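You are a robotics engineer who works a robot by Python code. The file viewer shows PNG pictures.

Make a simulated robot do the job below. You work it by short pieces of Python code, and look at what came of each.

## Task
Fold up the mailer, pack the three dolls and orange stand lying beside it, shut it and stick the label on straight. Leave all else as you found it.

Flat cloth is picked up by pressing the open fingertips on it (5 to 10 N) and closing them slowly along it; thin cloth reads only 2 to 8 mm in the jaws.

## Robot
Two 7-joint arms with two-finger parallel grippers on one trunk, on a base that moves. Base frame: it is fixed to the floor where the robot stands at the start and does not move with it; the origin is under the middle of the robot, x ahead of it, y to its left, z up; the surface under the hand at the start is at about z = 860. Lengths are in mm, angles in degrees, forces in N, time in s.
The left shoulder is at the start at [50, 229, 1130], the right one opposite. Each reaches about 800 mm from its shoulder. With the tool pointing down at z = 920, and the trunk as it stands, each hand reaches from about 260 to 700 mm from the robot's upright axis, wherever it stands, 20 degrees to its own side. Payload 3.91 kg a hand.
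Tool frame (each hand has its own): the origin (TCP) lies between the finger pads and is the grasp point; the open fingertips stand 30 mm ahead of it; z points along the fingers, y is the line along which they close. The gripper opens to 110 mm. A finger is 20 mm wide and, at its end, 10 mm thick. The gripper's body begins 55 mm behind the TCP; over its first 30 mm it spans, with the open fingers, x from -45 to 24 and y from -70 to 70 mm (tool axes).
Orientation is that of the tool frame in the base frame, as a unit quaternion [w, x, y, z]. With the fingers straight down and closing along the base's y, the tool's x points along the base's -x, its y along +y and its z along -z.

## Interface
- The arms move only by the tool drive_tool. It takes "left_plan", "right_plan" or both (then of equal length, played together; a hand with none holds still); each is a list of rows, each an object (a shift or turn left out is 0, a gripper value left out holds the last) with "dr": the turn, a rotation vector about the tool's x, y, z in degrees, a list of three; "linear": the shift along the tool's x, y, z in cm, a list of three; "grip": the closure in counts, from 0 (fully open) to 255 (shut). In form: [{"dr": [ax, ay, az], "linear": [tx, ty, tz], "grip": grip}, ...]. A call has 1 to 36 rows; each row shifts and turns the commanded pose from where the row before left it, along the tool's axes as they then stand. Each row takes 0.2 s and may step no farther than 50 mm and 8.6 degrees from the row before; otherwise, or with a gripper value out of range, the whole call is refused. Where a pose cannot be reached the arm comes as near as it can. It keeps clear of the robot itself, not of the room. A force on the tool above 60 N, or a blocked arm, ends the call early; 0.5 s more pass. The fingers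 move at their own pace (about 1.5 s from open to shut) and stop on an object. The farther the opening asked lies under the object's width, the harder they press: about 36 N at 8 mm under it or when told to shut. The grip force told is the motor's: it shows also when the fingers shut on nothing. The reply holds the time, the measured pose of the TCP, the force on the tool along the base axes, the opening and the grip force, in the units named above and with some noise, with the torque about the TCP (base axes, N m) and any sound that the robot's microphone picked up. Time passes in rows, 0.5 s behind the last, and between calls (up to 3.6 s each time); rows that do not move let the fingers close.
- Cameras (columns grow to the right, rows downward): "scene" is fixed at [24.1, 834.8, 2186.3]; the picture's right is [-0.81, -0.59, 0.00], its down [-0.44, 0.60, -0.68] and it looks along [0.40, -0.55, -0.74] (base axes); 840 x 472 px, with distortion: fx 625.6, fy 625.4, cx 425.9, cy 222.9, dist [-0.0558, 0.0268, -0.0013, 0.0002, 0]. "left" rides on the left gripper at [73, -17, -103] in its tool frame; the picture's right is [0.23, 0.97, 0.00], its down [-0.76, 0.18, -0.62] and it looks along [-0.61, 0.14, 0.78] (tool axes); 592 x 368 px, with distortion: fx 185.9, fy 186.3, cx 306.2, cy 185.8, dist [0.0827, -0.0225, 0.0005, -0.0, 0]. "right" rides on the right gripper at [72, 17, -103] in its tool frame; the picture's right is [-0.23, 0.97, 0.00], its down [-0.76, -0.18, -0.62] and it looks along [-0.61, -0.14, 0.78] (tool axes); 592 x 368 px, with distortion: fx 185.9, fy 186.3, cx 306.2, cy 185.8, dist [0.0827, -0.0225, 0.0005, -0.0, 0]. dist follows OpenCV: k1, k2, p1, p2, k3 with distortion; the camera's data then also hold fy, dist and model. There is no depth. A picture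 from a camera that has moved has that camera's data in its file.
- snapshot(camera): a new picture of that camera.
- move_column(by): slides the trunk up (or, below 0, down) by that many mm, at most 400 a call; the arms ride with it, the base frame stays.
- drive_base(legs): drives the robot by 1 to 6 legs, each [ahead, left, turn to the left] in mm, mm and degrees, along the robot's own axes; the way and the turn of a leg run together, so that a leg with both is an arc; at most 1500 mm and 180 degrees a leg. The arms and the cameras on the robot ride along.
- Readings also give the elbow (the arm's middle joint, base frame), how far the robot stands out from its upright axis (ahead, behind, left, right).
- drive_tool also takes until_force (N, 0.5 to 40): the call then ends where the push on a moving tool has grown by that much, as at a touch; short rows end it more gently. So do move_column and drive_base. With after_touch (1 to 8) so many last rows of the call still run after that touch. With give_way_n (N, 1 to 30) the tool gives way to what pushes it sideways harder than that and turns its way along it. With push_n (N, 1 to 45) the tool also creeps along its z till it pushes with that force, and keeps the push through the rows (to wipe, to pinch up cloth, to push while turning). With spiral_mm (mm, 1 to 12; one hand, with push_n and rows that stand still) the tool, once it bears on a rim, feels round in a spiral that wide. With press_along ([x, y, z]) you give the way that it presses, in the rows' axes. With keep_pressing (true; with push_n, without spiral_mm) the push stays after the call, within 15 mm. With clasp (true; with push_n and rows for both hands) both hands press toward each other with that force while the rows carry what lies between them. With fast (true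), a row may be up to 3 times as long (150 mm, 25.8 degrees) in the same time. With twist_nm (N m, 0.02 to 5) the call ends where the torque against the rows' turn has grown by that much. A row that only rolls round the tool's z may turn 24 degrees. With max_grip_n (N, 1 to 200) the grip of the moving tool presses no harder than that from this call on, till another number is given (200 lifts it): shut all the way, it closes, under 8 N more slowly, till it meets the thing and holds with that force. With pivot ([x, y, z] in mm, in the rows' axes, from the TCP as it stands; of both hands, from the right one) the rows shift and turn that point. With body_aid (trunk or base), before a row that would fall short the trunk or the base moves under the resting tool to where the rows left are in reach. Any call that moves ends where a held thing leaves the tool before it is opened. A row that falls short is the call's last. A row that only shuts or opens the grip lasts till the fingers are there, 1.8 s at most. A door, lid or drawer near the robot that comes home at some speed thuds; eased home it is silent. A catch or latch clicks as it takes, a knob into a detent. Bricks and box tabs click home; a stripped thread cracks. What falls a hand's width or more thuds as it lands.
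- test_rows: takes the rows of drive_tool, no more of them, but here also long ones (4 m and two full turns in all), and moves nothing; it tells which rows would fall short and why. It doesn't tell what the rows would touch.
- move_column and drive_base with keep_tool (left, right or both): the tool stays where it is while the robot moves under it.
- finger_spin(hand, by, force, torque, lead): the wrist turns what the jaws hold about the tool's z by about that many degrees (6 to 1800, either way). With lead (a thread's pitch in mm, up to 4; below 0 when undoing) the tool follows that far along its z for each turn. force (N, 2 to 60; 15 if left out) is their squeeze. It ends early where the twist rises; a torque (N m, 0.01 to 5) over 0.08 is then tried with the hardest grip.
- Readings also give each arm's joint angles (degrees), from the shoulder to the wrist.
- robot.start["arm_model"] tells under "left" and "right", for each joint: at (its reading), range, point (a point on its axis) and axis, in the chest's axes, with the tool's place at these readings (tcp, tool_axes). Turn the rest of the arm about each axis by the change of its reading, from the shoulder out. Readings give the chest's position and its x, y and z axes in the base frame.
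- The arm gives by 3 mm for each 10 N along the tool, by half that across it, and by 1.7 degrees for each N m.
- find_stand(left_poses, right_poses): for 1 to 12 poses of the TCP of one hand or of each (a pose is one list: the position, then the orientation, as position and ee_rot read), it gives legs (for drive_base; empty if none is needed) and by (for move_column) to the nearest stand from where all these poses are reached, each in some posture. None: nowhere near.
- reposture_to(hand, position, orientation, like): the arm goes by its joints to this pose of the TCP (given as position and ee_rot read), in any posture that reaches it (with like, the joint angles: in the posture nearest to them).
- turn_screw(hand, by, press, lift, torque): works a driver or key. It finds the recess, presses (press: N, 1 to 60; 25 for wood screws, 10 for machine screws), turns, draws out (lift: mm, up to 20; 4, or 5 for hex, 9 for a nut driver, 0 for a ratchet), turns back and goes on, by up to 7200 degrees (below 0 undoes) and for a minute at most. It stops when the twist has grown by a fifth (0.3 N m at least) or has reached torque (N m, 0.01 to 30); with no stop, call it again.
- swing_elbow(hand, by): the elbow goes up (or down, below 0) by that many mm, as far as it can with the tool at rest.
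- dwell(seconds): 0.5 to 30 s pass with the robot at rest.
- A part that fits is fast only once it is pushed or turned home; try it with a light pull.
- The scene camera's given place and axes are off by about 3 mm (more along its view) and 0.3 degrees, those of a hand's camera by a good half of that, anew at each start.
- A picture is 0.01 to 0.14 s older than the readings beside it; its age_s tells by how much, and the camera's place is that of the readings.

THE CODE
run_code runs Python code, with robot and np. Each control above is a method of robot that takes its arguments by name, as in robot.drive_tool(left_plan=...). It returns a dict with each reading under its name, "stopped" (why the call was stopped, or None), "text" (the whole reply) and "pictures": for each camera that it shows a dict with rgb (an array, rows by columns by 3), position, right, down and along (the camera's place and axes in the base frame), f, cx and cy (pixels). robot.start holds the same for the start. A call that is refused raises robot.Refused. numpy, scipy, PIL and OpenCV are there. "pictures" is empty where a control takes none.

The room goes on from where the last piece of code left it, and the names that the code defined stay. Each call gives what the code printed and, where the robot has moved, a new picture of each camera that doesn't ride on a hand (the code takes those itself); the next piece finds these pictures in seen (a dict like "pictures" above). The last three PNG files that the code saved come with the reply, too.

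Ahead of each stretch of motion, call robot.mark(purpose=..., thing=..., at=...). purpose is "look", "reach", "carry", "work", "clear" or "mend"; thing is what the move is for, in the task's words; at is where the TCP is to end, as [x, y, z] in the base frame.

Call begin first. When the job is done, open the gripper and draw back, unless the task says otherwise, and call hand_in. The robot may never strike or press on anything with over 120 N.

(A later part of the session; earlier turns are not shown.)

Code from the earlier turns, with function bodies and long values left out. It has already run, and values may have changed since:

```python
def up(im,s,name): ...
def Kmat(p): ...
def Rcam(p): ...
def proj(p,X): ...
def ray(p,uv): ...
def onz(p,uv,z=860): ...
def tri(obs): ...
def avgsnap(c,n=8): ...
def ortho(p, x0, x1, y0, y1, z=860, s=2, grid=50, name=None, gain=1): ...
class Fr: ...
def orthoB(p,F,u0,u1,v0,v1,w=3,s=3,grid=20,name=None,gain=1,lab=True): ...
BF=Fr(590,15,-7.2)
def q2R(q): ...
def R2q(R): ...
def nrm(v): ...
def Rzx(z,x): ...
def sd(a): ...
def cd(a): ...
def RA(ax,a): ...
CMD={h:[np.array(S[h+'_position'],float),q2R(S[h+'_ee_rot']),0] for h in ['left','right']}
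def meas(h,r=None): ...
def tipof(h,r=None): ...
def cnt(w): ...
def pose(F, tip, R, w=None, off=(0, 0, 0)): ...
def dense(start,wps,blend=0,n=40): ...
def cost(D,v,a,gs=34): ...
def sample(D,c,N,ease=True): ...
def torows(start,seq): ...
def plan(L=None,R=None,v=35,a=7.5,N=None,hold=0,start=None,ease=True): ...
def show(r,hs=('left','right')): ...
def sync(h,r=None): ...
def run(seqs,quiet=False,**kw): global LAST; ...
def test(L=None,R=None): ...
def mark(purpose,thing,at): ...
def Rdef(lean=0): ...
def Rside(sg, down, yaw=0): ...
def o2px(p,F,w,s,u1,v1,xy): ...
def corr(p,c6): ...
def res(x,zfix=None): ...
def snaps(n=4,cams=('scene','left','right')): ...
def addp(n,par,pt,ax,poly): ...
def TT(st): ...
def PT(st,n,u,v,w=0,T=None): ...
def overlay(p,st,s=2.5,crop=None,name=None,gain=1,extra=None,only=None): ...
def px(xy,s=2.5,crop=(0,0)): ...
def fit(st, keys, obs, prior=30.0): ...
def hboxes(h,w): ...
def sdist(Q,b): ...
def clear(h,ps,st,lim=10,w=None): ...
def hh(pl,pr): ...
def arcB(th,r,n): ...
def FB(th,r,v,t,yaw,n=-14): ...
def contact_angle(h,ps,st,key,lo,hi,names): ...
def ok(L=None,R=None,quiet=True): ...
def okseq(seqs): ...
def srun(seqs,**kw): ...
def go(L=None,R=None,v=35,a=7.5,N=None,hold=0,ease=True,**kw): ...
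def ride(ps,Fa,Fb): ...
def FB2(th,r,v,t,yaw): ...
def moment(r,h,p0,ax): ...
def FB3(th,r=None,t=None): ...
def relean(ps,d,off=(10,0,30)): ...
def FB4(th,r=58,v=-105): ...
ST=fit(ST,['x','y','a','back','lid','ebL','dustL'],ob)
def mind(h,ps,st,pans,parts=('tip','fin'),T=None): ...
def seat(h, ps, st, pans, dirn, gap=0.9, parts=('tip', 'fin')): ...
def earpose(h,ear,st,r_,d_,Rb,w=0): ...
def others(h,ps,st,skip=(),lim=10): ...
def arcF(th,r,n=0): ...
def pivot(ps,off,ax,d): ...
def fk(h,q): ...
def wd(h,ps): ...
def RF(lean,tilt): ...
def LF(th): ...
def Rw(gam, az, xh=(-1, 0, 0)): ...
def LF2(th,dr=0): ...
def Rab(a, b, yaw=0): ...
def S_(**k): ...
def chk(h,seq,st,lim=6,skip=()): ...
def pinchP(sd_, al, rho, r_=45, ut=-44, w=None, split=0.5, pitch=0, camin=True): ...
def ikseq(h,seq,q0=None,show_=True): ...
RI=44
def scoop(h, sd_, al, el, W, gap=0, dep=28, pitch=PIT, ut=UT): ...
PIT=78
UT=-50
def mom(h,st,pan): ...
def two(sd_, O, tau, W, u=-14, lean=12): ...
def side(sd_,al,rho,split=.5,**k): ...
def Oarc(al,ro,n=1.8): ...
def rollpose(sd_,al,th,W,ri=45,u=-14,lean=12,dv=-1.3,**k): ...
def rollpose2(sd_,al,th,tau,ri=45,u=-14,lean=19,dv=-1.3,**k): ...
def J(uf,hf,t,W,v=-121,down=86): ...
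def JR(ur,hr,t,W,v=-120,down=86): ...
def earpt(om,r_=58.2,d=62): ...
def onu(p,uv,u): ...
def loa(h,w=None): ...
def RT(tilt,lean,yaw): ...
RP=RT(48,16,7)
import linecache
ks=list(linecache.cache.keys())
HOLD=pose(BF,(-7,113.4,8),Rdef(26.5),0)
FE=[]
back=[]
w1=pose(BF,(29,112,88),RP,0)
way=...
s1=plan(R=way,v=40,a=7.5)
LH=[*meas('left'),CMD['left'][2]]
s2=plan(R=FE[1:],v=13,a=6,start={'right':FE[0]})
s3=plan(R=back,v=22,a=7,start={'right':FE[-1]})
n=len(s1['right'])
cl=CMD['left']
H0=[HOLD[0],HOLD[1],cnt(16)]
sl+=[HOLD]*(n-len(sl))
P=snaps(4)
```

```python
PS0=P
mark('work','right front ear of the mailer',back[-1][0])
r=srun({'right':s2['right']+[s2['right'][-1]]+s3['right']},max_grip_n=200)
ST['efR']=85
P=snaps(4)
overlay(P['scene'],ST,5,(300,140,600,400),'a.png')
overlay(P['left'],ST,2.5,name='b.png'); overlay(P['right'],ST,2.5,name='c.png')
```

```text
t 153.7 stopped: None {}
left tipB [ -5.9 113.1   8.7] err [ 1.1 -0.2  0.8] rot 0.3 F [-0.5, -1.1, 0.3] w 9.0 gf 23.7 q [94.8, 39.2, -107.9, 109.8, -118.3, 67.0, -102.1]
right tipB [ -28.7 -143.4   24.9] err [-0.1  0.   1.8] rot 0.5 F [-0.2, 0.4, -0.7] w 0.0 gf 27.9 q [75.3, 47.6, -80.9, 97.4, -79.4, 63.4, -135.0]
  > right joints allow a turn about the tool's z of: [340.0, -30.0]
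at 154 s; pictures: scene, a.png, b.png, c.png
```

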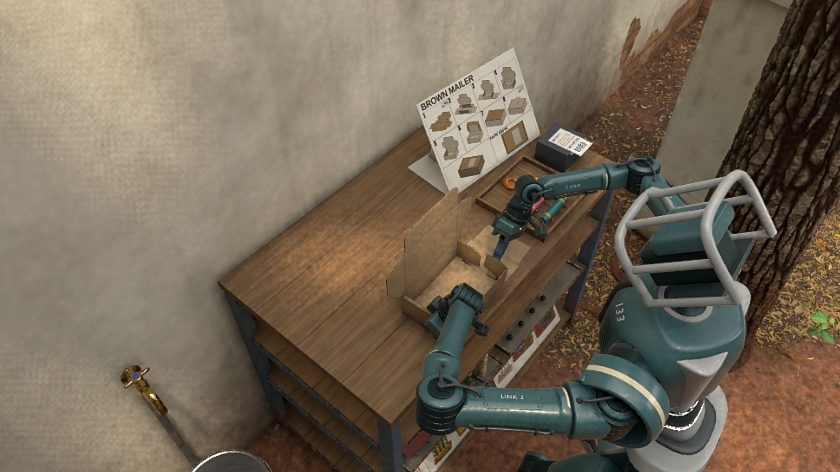

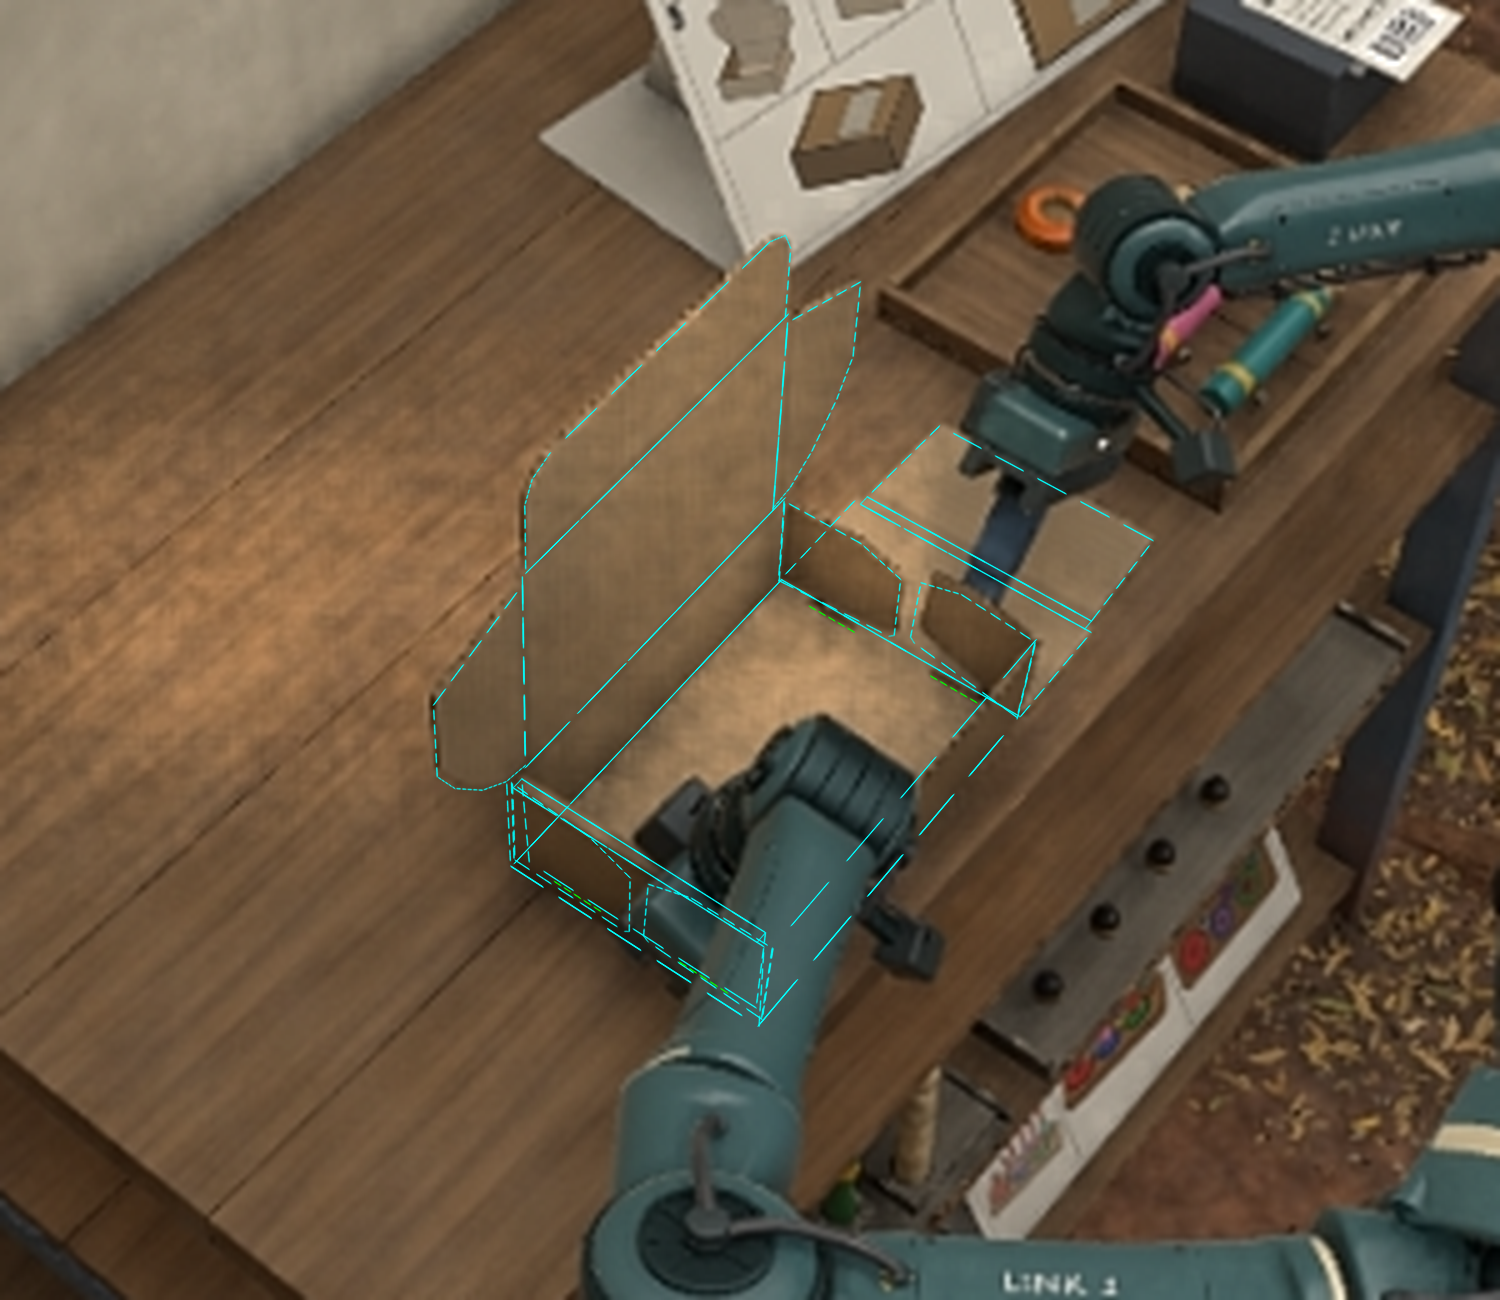

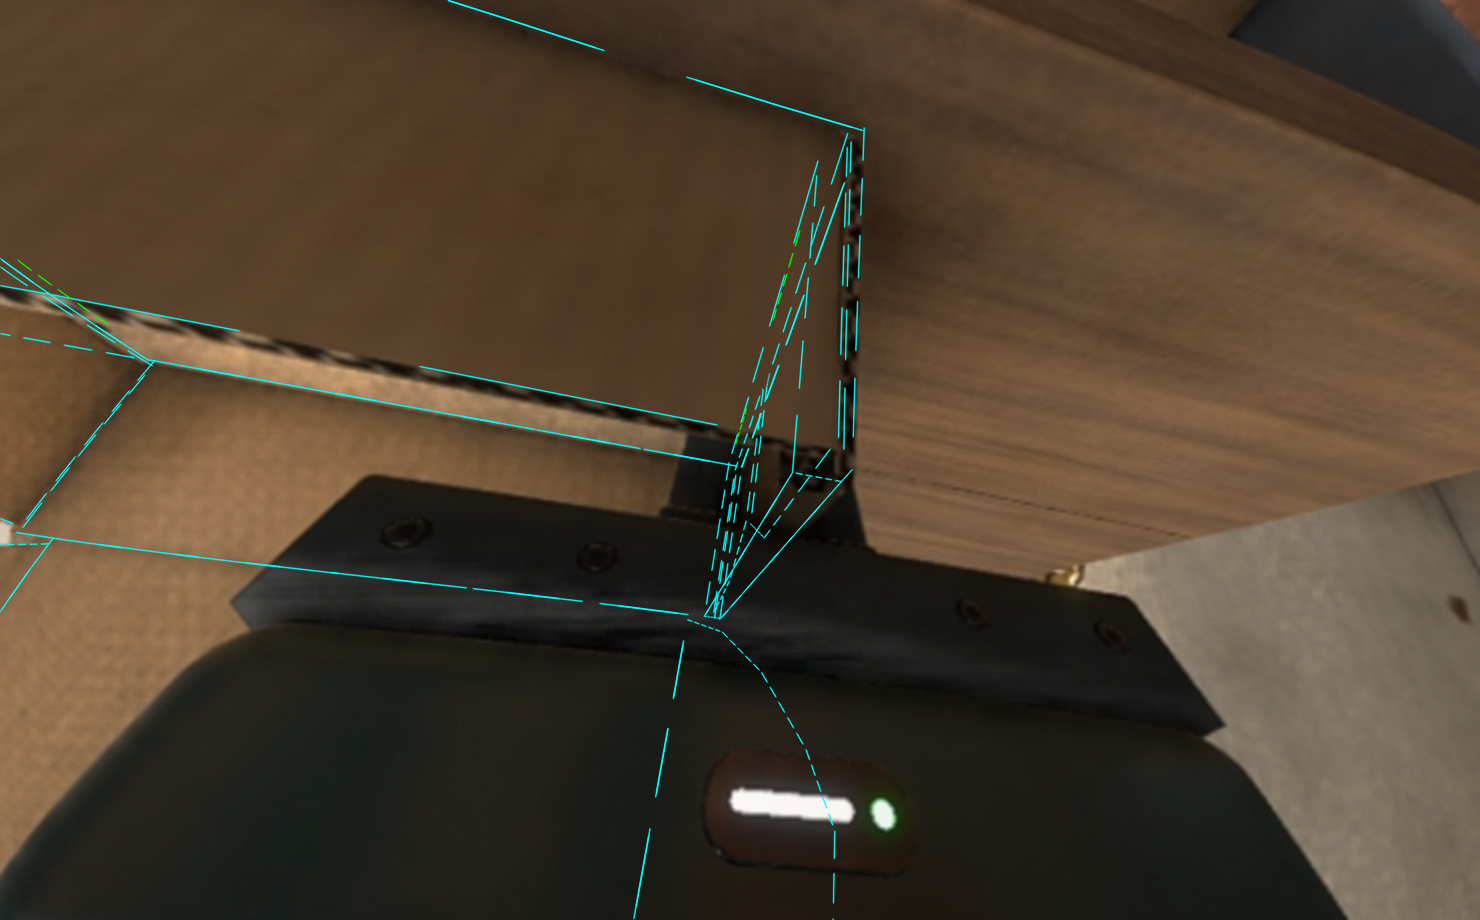

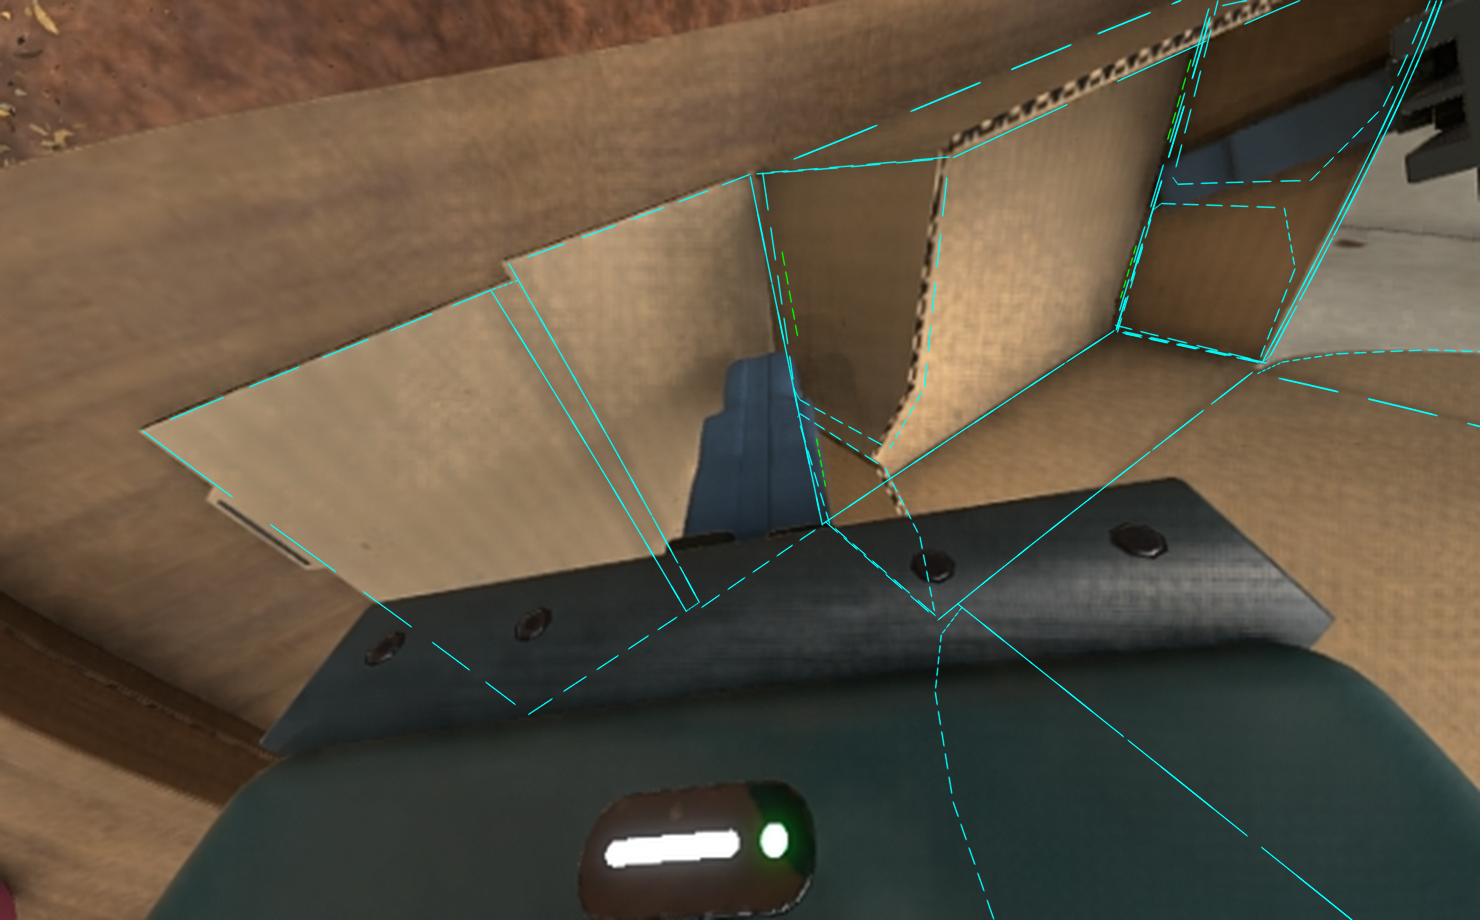

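```python
cs=(300,140)
Rr=P['right']; Sx=P['scene']
obs=[(Rr,'efR',-129.8,-188,px((880,461))),(Rr,'efR',-142.5,-163,px((912,393))),(Rr,'efR',-146,-115.3,px((945,152))),(Rr,'inR',-70.8,-265.8,px((141,431))),(Rr,'outR',-77.5,-189.5,px((504,263))),
(Sx,'efR',-129.8,-188,px((935,573),5,cs)),(Sx,'inR',70.8,-265.8,px((940,425),5,cs))]
st=fit(ST,['x','y','a','front','efR'],obs)
print(mind('right',[*meas('right'),255],st,['efR']))
up(np.clip((Sx['rgb'][230:295,450:530]/255.)**.8*300,0,255).astype(np.uint8),14,'a.png')
overlay(Rr,st,6,(260,40,420,220),'b.png',gain=1.4,only=('efR','front','ebR'))
```

```text
{'x': 522.0, 'y': 28.3, 'a': -1.3, 'front': 85.6, 'efR': 80.1} res [-1.9 -0.8  0.4 -0.4  0.6 -0.  -0.9  0.4  1.2  1.1 -0.9  0.1  0.1 -0.2]
(7.936966088818945, 'tip+', 'efR', (-102, -176))
at 154 s; pictures: a.png, b.png
```

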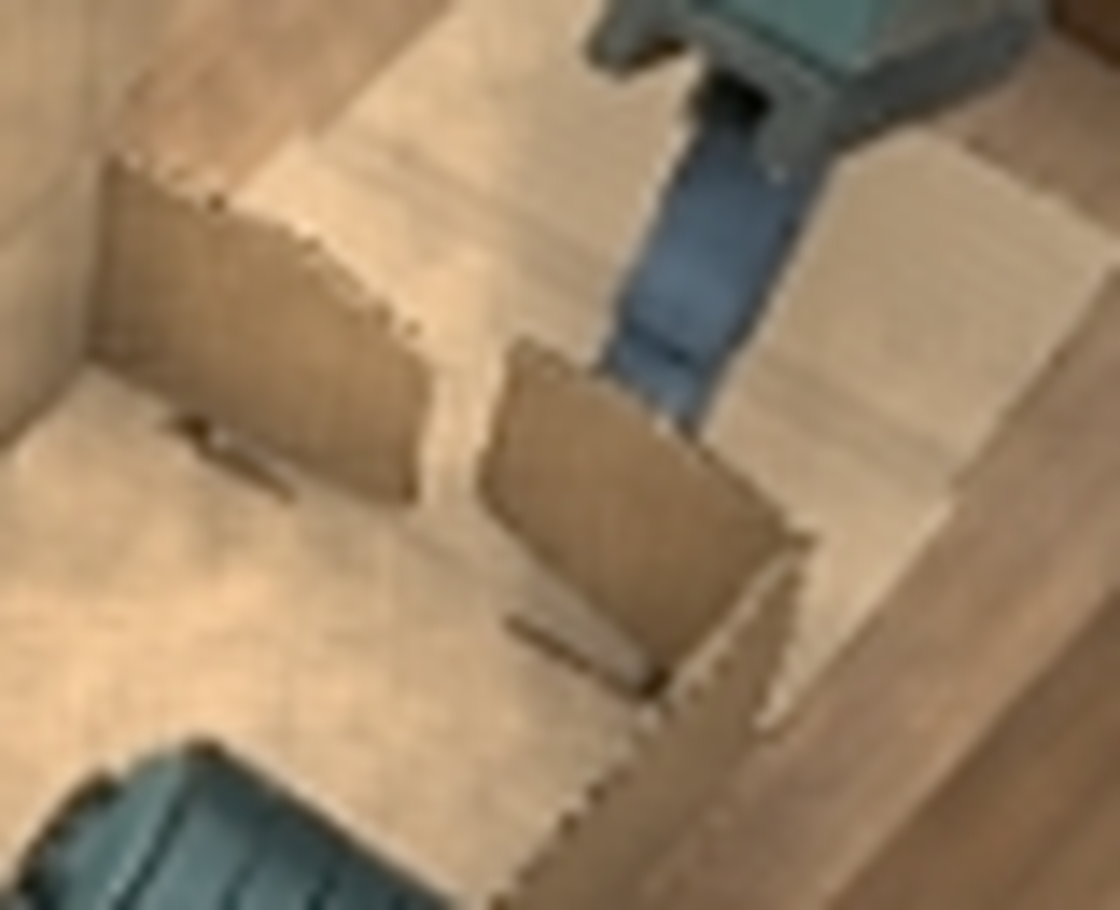

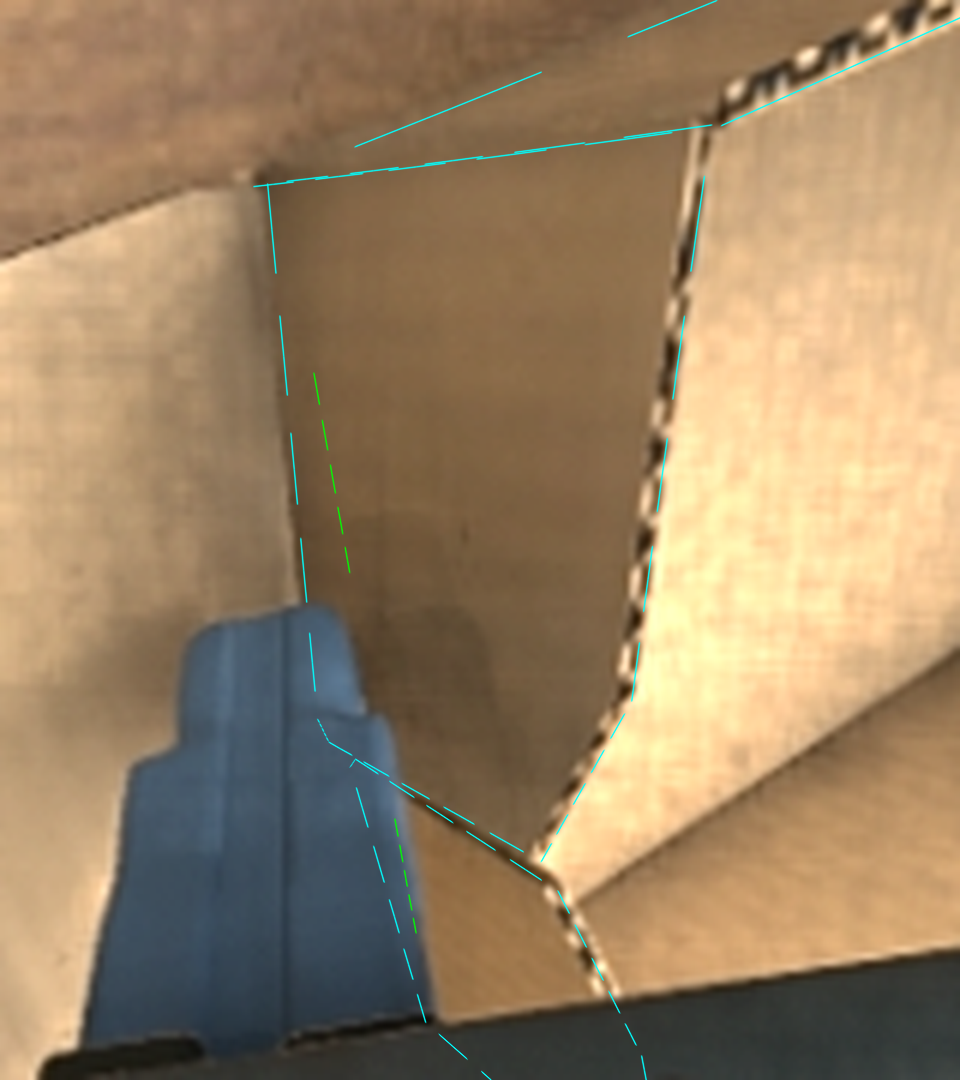

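```python
ST.update(x=521.3,y=28.0,a=-1.1,front=85.6,efR=80); BF.set(ST['x'],ST['y'],ST['a'],862)
ST0=dict(ST)
def tst(t,base=None):
    s=dict(base or ST0); s.update(roll=-t,z=863.8+119.7*sd(t),y=s['y']+119.7*(1-cd(t))); return s
def tiltp(ps,t):
    c=BF.W((0,119.7,0)); Rt=RA(BF.R[:,0],-t); return [c+Rt@(ps[0]-c),Rt@ps[1],ps[2]]
def withst(s,f,*a,**k):
    old=dict(ST); ST.update(s)
    try: return f(*a,**k)
    finally: ST.clear(); ST.update(old)
HOLD=[CMD['left'][0].copy(),CMD['left'][1].copy(),255]
T0=6; EL=53
pre,stp=withst(tst(T0),scoop,'right','R',0,EL-T0,56,gap=8,dep=-6,ut=UT-5,pitch=PIT)
ins,_=withst(tst(T0),scoop,'right','R',0,EL-T0,56,gap=3,pitch=PIT)
print(BF.B(pre[0]+30*pre[1][:,2]).round(),BF.B(ins[0]+30*ins[1][:,2]).round(),BF.B(PT(stp,'inR',-50,-268.8,0)).round(1),clear('right',ins,stp,12)[:4])
way=[pose(BF,(-36,-185,52),Rab(-.15,-.7,-5),15),pose(BF,(-50,-235,76),BF.R.T@pre[1],48),pre]
s1=plan(R=way,v=30,a=8); n=len(s1['right'])
ts=np.interp(np.arange(n),[0,1,n-1],[0,0,T0])
sl=[tiltp(HOLD,t) for t in ts]
print(n,[(others('right',p,tst(t),(),14)[:1]) for p,t in zip(s1['right'],ts)])
lift=[withst(tst(t),scoop,'right','R',a,EL-t,w,gap=g,pitch=PIT) for a,t,w,g in ((0,6,55,0),(10,4.5,48,0),(20,3,41,0),(29,1.5,33,0),(38,0.3,25,0),(46,-.5,15,0),(53,-.8,5,0))]
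g1=pinchP('R',EL,0,r_=RI,ut=UT,w=0,pitch=PIT)
roll=[pinchP('R',a,t,r_=RI,ut=UT,w=0,pitch=PIT) for a,t in ((60,6),(63,16),(58,31),(48,52),(35,74),(22,93),(10,108))]
print(ok(R=way+[ins]+[p for p,s in lift+[g1]+roll]))
_=ikseq('right',way+[ins]+[p for p,s in lift+[g1]+roll])
for p,s in lift+[g1]+roll: print(hh(HOLD,p)[0],others('right',p,s,('inR',),14)[:2])
```

```text
[ -55. -254.   57.] [ -50. -230.   34.] [ -50.  -266.5   42.4] [(5.8, 'fin-', 'inR', (-58, -265)), (5.8, 'tip-', 'inR', (-46, -265)), (9.7, 'tip-', 'table')]
7 [[], [], [], [], [], [(13.2, 'tip-', 'inR', (-62, -265))], [(12.3, 'tip-', 'inR', (-64, -265))]]
True
[  76.   58.  -80.  104.  -77.   61. -134.] 0.0 [ 228. -481. 1093.]
[  77.   69.  -79.  110.  -73.   58. -141.] 0.0 [ 176. -512. 1108.]
[  75.   72.  -80.  109.  -72.   56. -146.] 0.0 [ 162. -518. 1107.]
[  73.   68.  -82.  109.  -76.   52. -143.] 0.0 [ 179. -510. 1097.]
[  73.   68.  -82.  109.  -76.   52. -142.] 0.0 [ 180. -509. 1097.]
[  75.   68.  -81.  109.  -76.   54. -141.] 0.0 [ 180. -510. 1101.]
[  76.   68.  -80.  110.  -75.   55. -140.] 0.0 [ 182. -509. 1103.]
[  77.   67.  -79.  110.  -76.   56. -138.] 0.0 [ 185. -508. 1105.]
[  78.   66.  -79.  111.  -76.   57. -136.] 0.0 [ 190. -505. 1106.]
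[  78.   65.  -78.  111.  -77.   58. -134.] 0.0 [ 196. -503. 1107.]
[  79.   64.  -77.  112.  -77.   59. -132.] 0.0 [ 202. -499. 1108.]
[  79.   64.  -77.  112.  -77.   59. -131.] 0.0 [ 202. -499. 1109.]
[  83.   55.  -75.  112.  -88.   74. -119.] 0.0 [ 244. -471. 1115.]
[  86.   44.  -74.  111.  -95.   88. -112.] 0.0 [ 285. -432. 1120.]
[  86.   37.  -75.  108. -100.   98. -110.] 0.0 [ 307. -403. 1121.]
[  85.   31.  -76.  106. -106.  108. -109.] 0.0 [ 325. -371. 1116.]
[  84.   26.  -78.  103. -111.  115. -110.] 0.0 [ 335. -348. 1106.]
[  86.   24.  -85.  102. -111.  115. -109.] 0.0 [ 341. -337. 1113.]
[  85.   23.  -88.  101. -113.  115. -108.] 0.0 [ 343. -330. 1109.]
(242.8, 'body', 'tip+') [(11.6, 'tip-', 'table')]
(244.7, 'body', 'tip+') []
(243.6, 'body', 'tip+') []
(241.6, 'body', 'tip+') []
(236.8, 'body', 'tip+') []
(232.3, 'body', 'tip+') []
(227.2, 'body', 'tip+') []
(228.2, 'body', 'tip+') []
(205.0, 'body', 'body') []
(170.3, 'body', 'body') []
(148.5, 'body', 'body') []
(127.6, 'body', 'body') []
(112.5, 'body', 'body') []
(97.2, 'body', 'body') []
(83.8, 'wrist', 'wrist') []
at 154 s; pictures: scene
```

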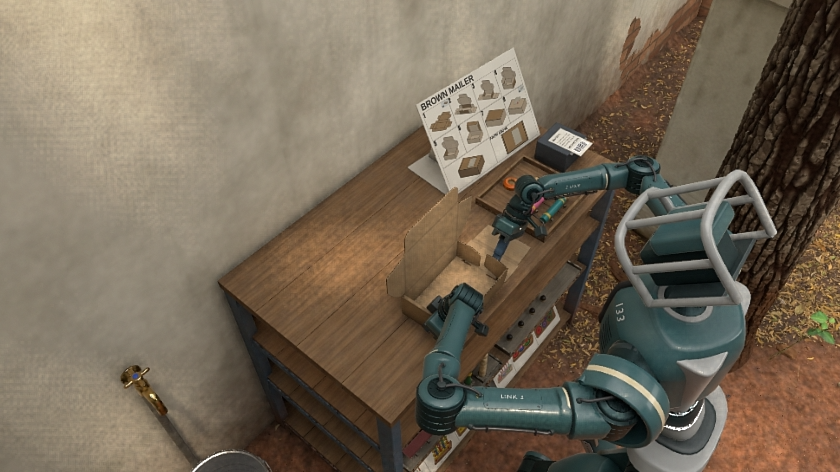

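```python
mark('reach','right side wall of the mailer',pre[0])
r=srun({'left':sl,'right':s1['right']})
P=snaps(4)
overlay(P['scene'],stp,5,(300,140,600,400),'a.png')
overlay(P['right'],stp,2.5,name='c.png')
```

```text
t 155.6 stopped: None {}
left tipB [ -7.  114.9   8.4] err [ 1.  -0.5 -0.1] rot 0.3 F [0.2, -0.4, 0.4] w 9.0 gf 24.2 q [93.4, 43.3, -106.4, 110.7, -117.5, 61.6, -103.1]
right tipB [ -54.6 -253.7   60.9] err [0.5 0.5 3.5] rot 0.2 F [-0.1, -0.6, 0.8] w 55.8 gf 0.0 q [70.7, 71.6, -74.4, 109.2, -72.8, 57.7, -145.1]
  > left joints allow a turn about the tool's z of: [80.0, -320.0]
  > right joints allow a turn about the tool's z of: [320.0, -20.0]
at 156 s; pictures: scene, a.png, c.png
```

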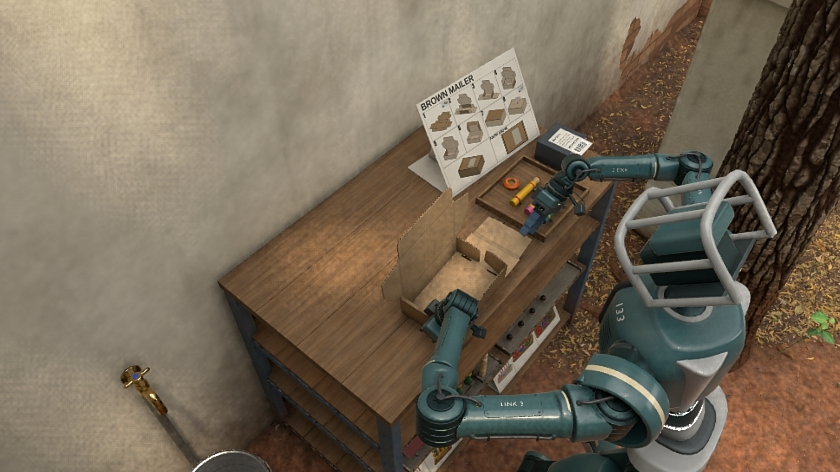

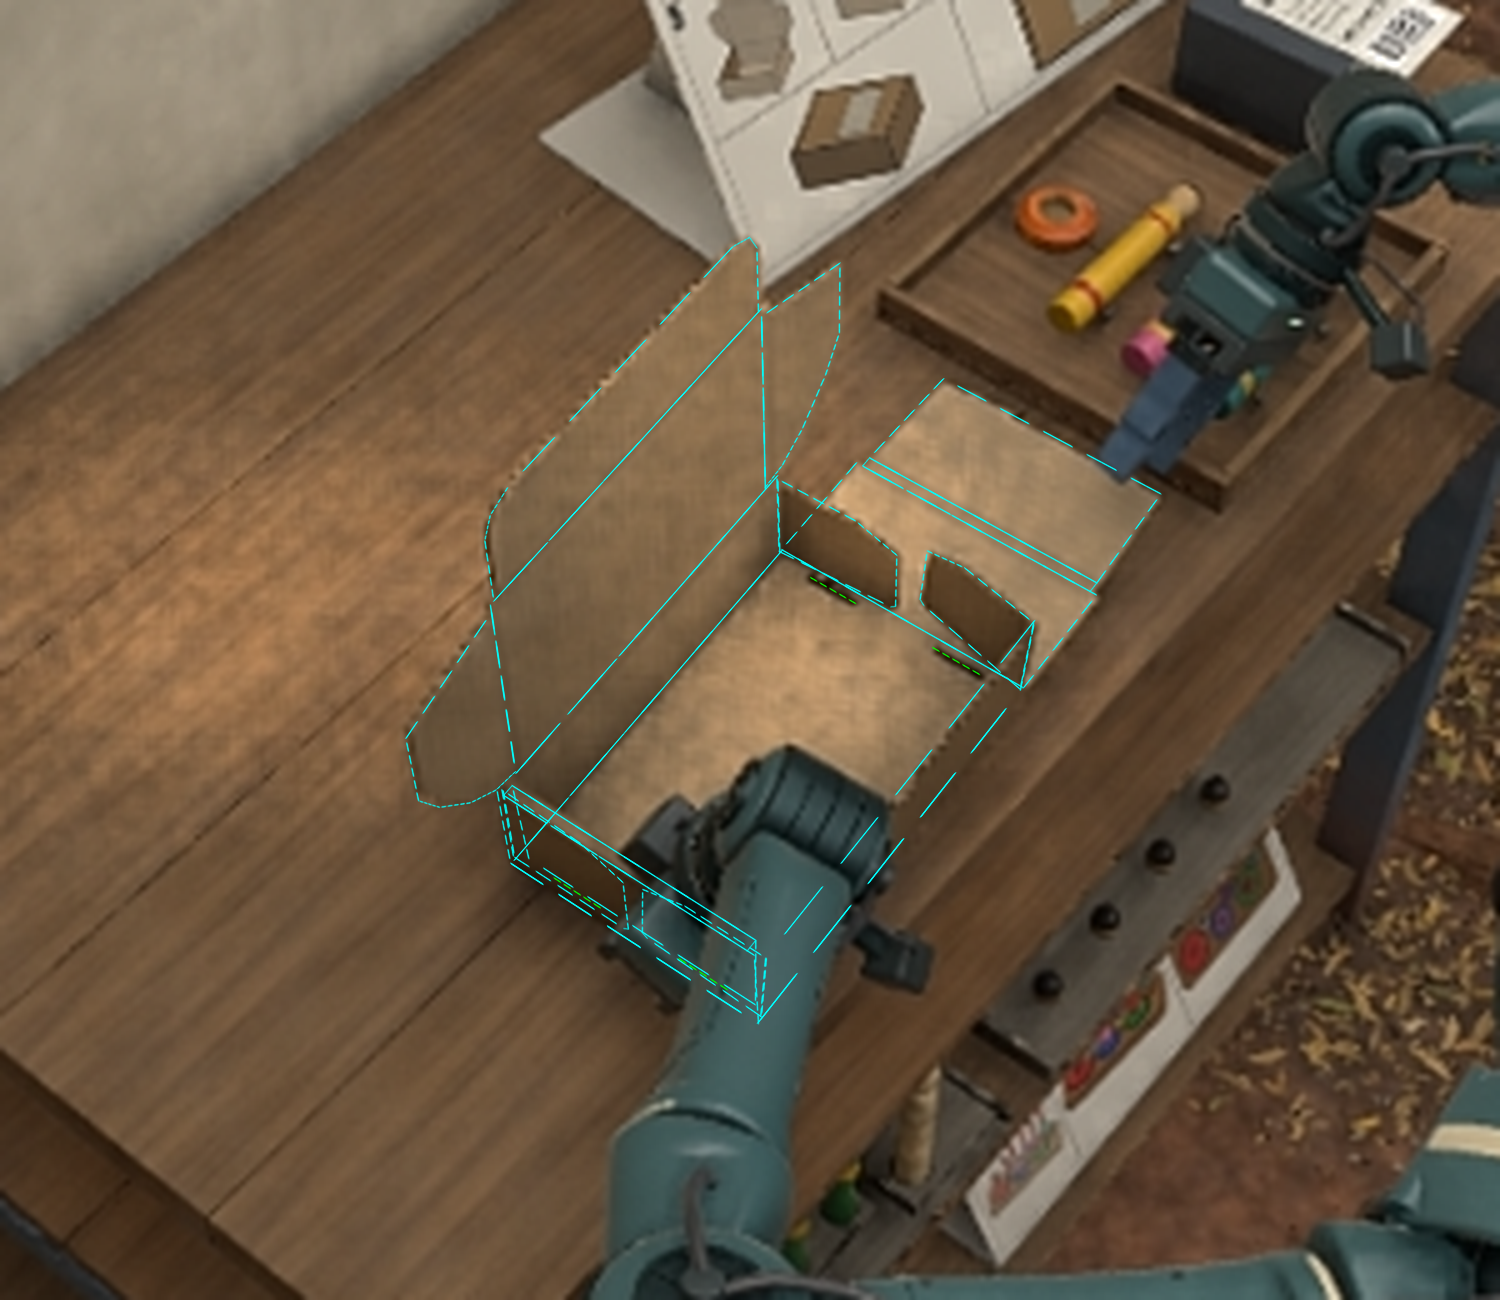

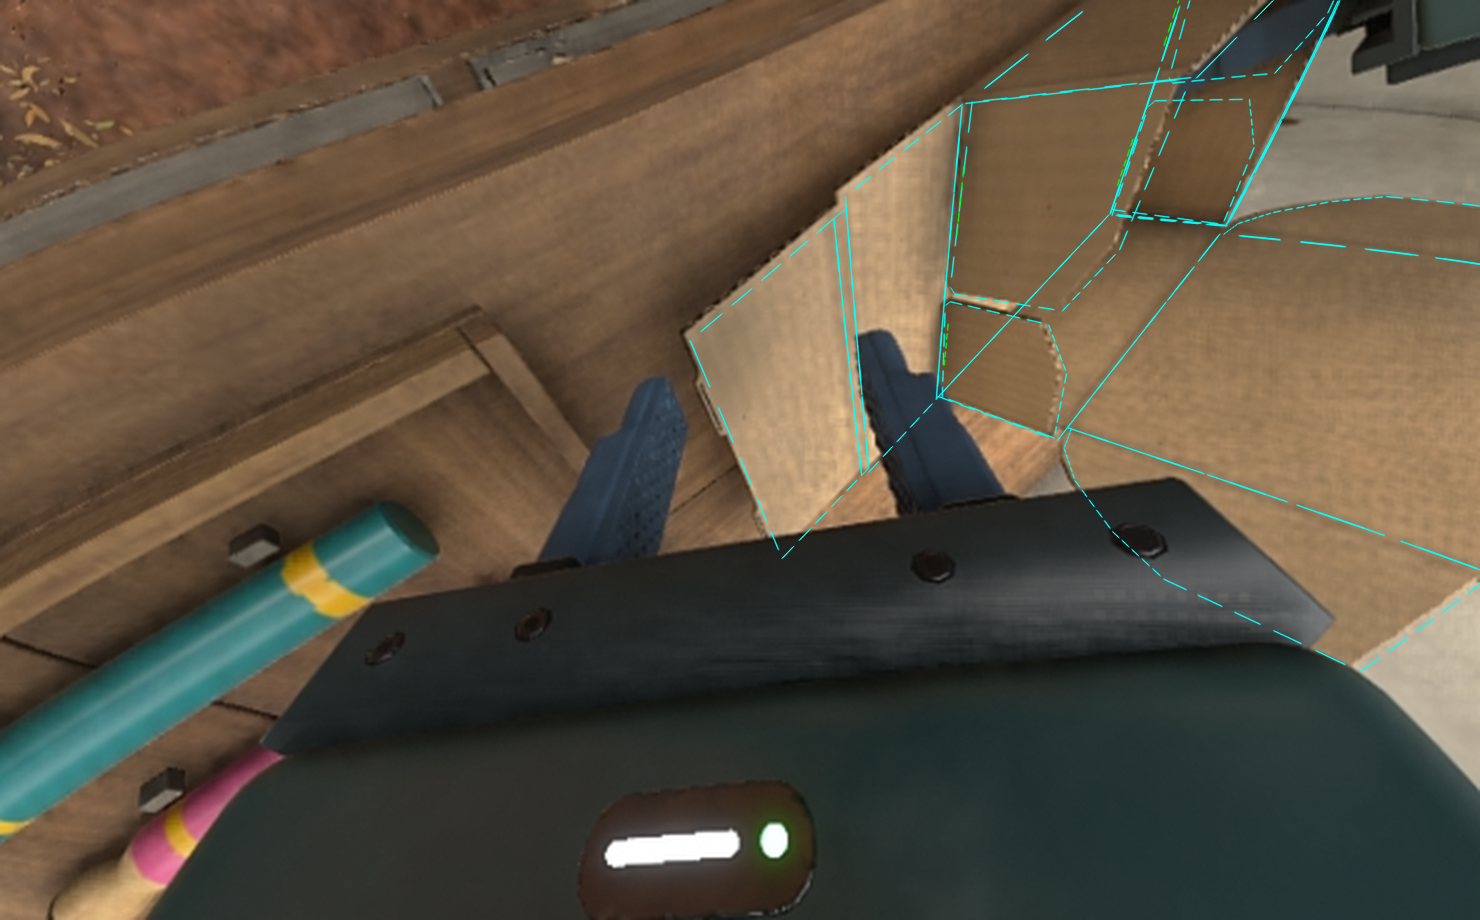

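```python
PD=[P['right'],PS0['right']]
ins,_=withst(tst(T0),scoop,'right','R',0,EL-T0,56,gap=5,pitch=PIT)
s1=plan(R=[ins],v=14,ease=False)
LW=[tiltp(HOLD,t) for t in (6,4.5,3,1.5,.3,-.5,-.8,-.8)]
RW=[p for p,s in lift+[g1]]
seqR=s1['right']+RW+[RW[-1]]*2
seqL=[tiltp(HOLD,6)]*len(s1['right'])+LW+[LW[-1]]*2
print([(np.linalg.norm(r_['dr']).round(1),(np.linalg.norm(r_['linear'])*10).round(1),r_['grip']) for r_ in torows(CMD['right'],seqR)])
mark('work','right side wall of the mailer',g1[0][0])
r=srun({'left':seqL,'right':seqR})
P=snaps(4)
overlay(P['scene'],g1[1],5,(300,140,600,400),'a.png')
overlay(P['right'],g1[1],2.5,name='c.png')
```

```text
[(np.float64(0.0), np.float64(11.3), 125), (np.float64(0.0), np.float64(11.3), 125), (np.float64(0.0), np.float64(11.3), 125), (np.float64(0.0), np.float64(4.5), 128), (np.float64(0.0), np.float64(13.7), 144), (np.float64(0.0), np.float64(13.4), 160), (np.float64(0.0), np.float64(10.4), 178), (np.float64(0.0), np.float64(12.6), 197), (np.float64(0.0), np.float64(11.6), 220), (np.float64(0.0), np.float64(11.8), 243), (np.float64(0.0), np.float64(3.0), 255), (np.float64(0.0), np.float64(0.0), 255), (np.float64(0.0), np.float64(0.0), 255)]
t 158.2 stopped: None {}
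left tipB [ -6.7 113.1   9.2] err [ 1.3 -1.2  1.3] rot 0.7 F [0.3, 1.1, 1.3] w 9.0 gf 23.9 q [94.4, 39.1, -107.7, 109.8, -118.7, 67.4, -101.9]
right tipB [ -49.2 -190.8   99.3] err [1.  1.8 0.8] rot 0.5 F [0.4, -1.9, -0.5] w 2.1 gf 35.3 q [77.6, 63.2, -74.7, 111.8, -78.3, 60.8, -130.4]
  > left joints allow a turn about the tool's z of: [80.0, -320.0]
  > right joints allow a turn about the tool's z of: [310.0, -40.0]
at 158 s; pictures: scene, a.png, c.png
```

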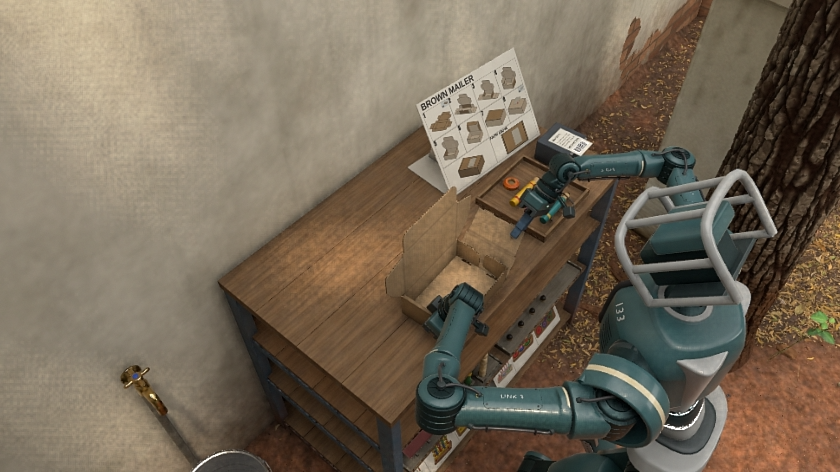

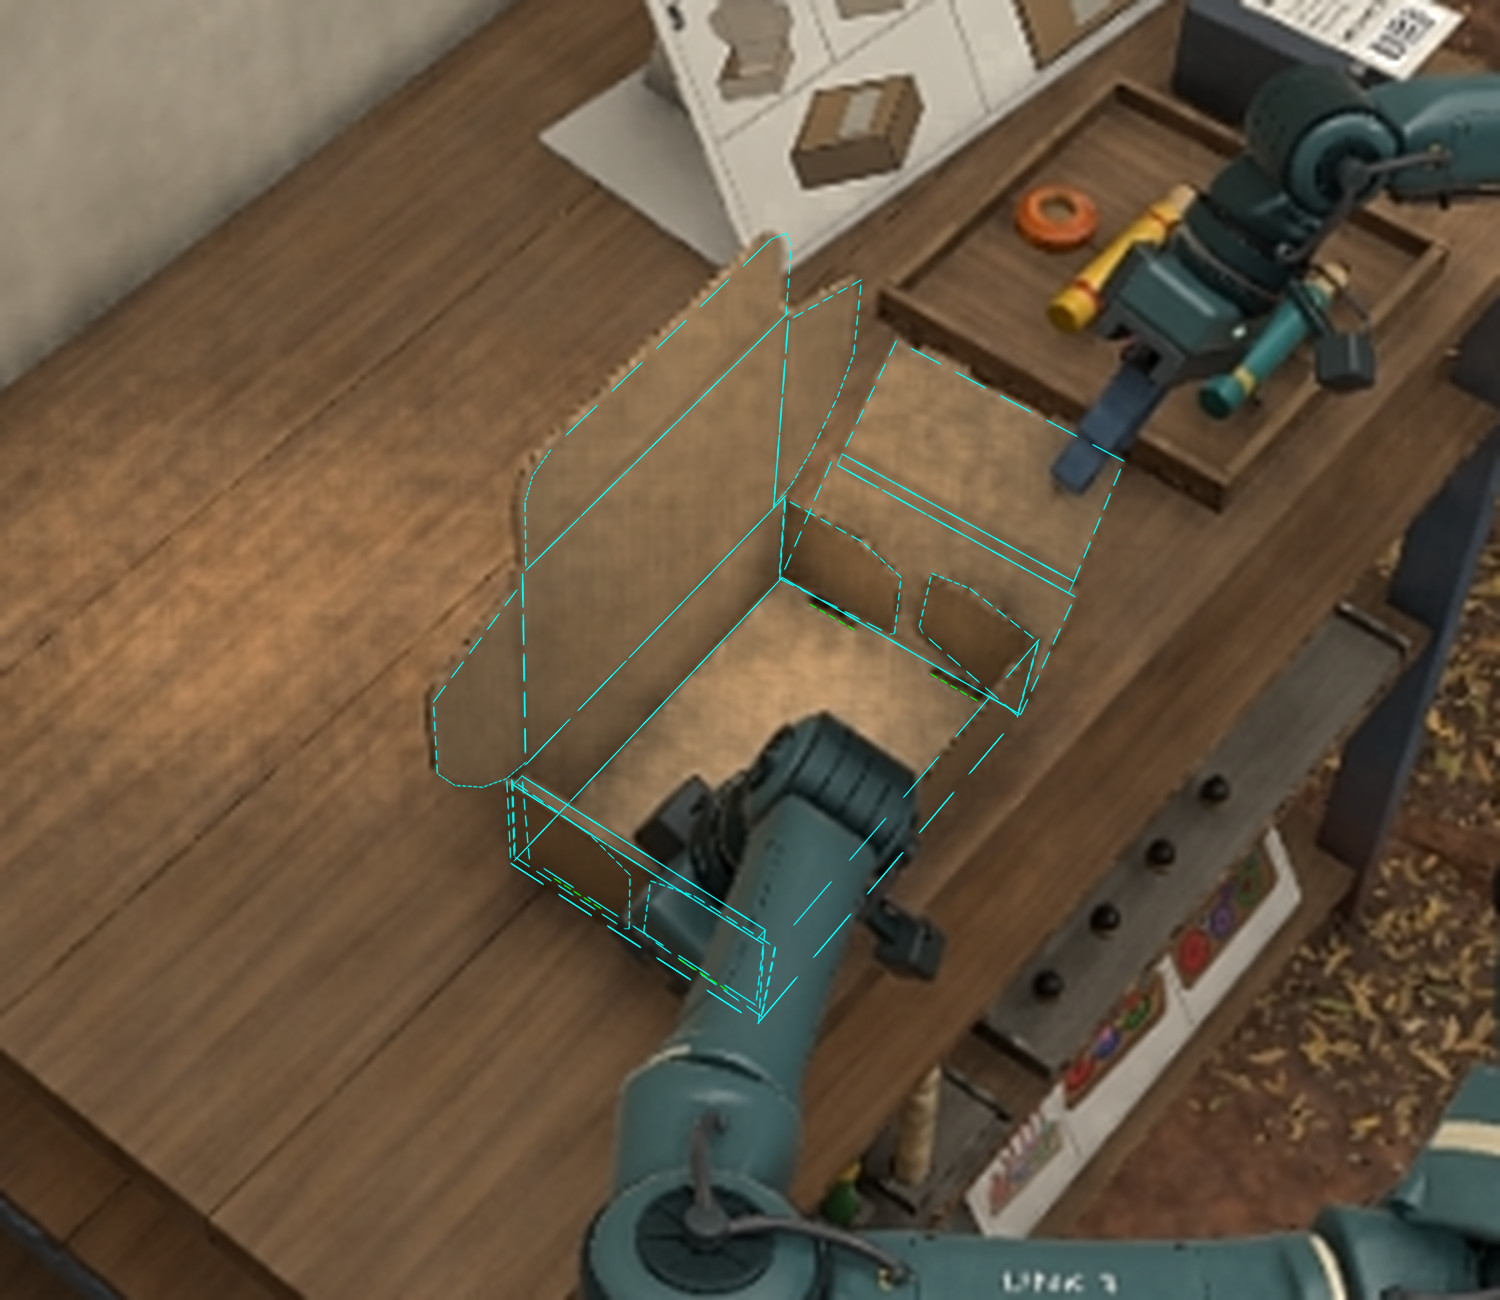

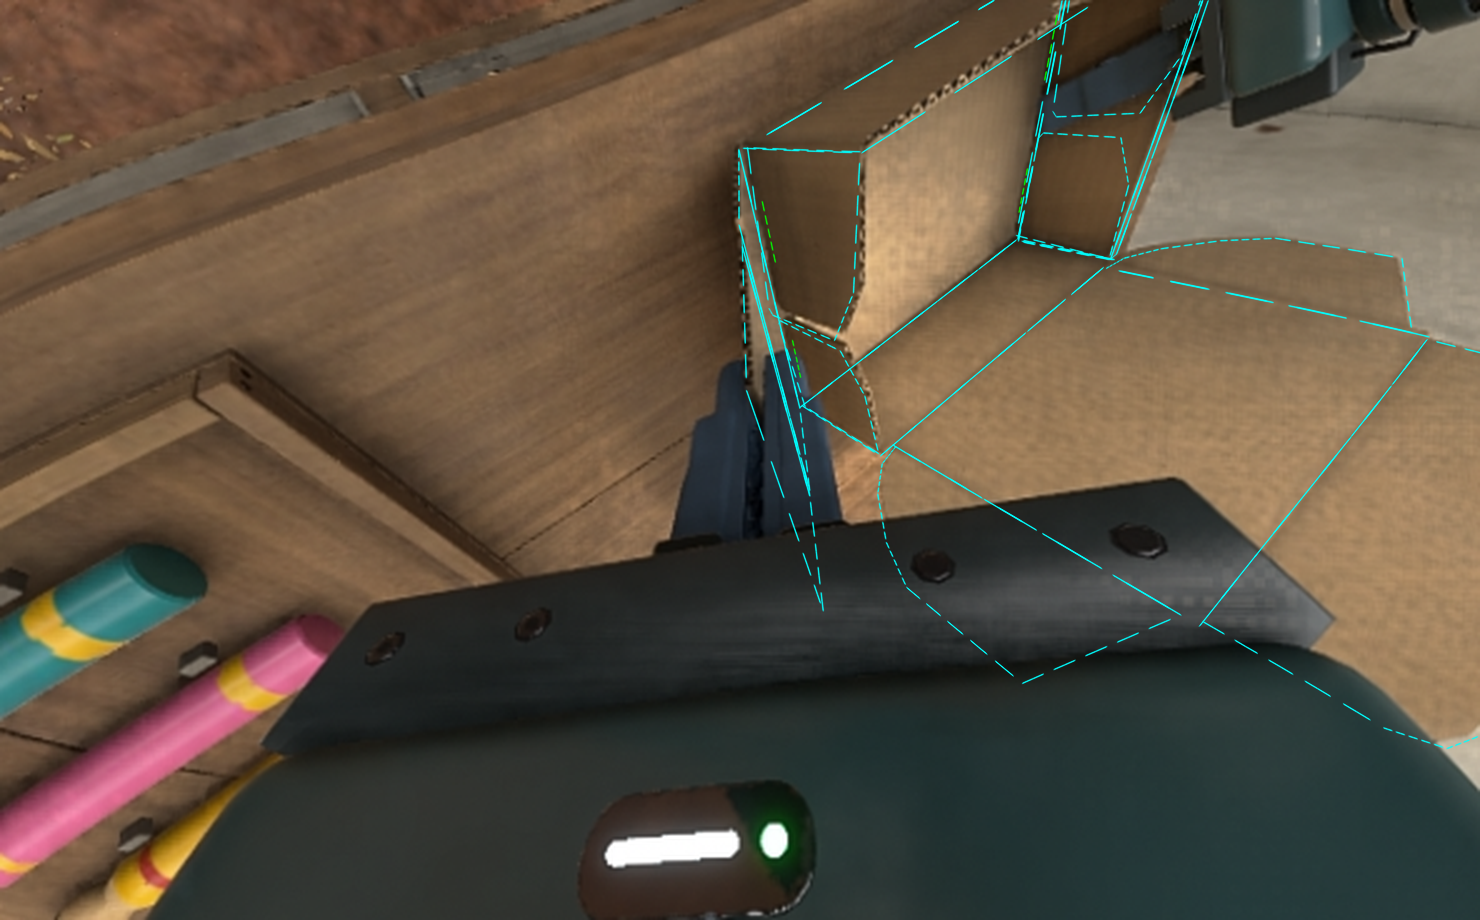

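```python
PD.append(P['right'])
un=[pinchP('R',a,t,r_=RI,ut=UT,w=0,pitch=PIT)[0] for a,t in ((17,85),(24,62))]
rel=pinchP('R',25,56,r_=RI,ut=UT,w=14,pitch=PIT)[0]
P1=two('R',(212,70),17,40,u=-44)
s0=plan(R=[p for p,s in roll],v=14,a=6.5,hold=1)
s1=plan(R=un,v=15,a=7.5,ease=False,start={'right':roll[-1][0]}); s2=plan(R=[rel,P1],v=12,a=5,start={'right':un[-1]},ease=False)
print(len(s0['right']),[s[2] for s in s1['right']+s2['right']])
mark('work','right side wall of the mailer',P1[0])
r=srun({'right':s0['right']+s1['right']+s2['right']})
st=side('R',24,46)
P=snaps(4)
overlay(P['scene'],st,5,(300,140,600,400),'a.png')
overlay(P['left'],st,2.5,name='b.png')
overlay(P['right'],st,2.5,name='c.png')
```

```text
14 [255, 255, 255, 255, 255, 225, 194, 162]
t 163.0 stopped: None {}
left tipB [ -7.8 115.9   9.8] err [0.2 1.5 1.9] rot 0.4 F [-0.5, -0.3, -0.9] w 9.0 gf 24.8 q [94.9, 39.1, -107.6, 110.1, -118.3, 68.0, -101.9]
right tipB [ -42.  -190.9   77.6] err [2.2 1.9 1.8] rot 0.4 F [-0.6, -0.1, -0.1] w 39.9 gf 0.1 q [93.6, 53.6, -91.4, 110.9, -88.7, 70.1, -119.8]
  > right joints allow a turn about the tool's z of: [290.0, -50.0]
at 163 s; pictures: scene, a.png, b.png, c.png
```

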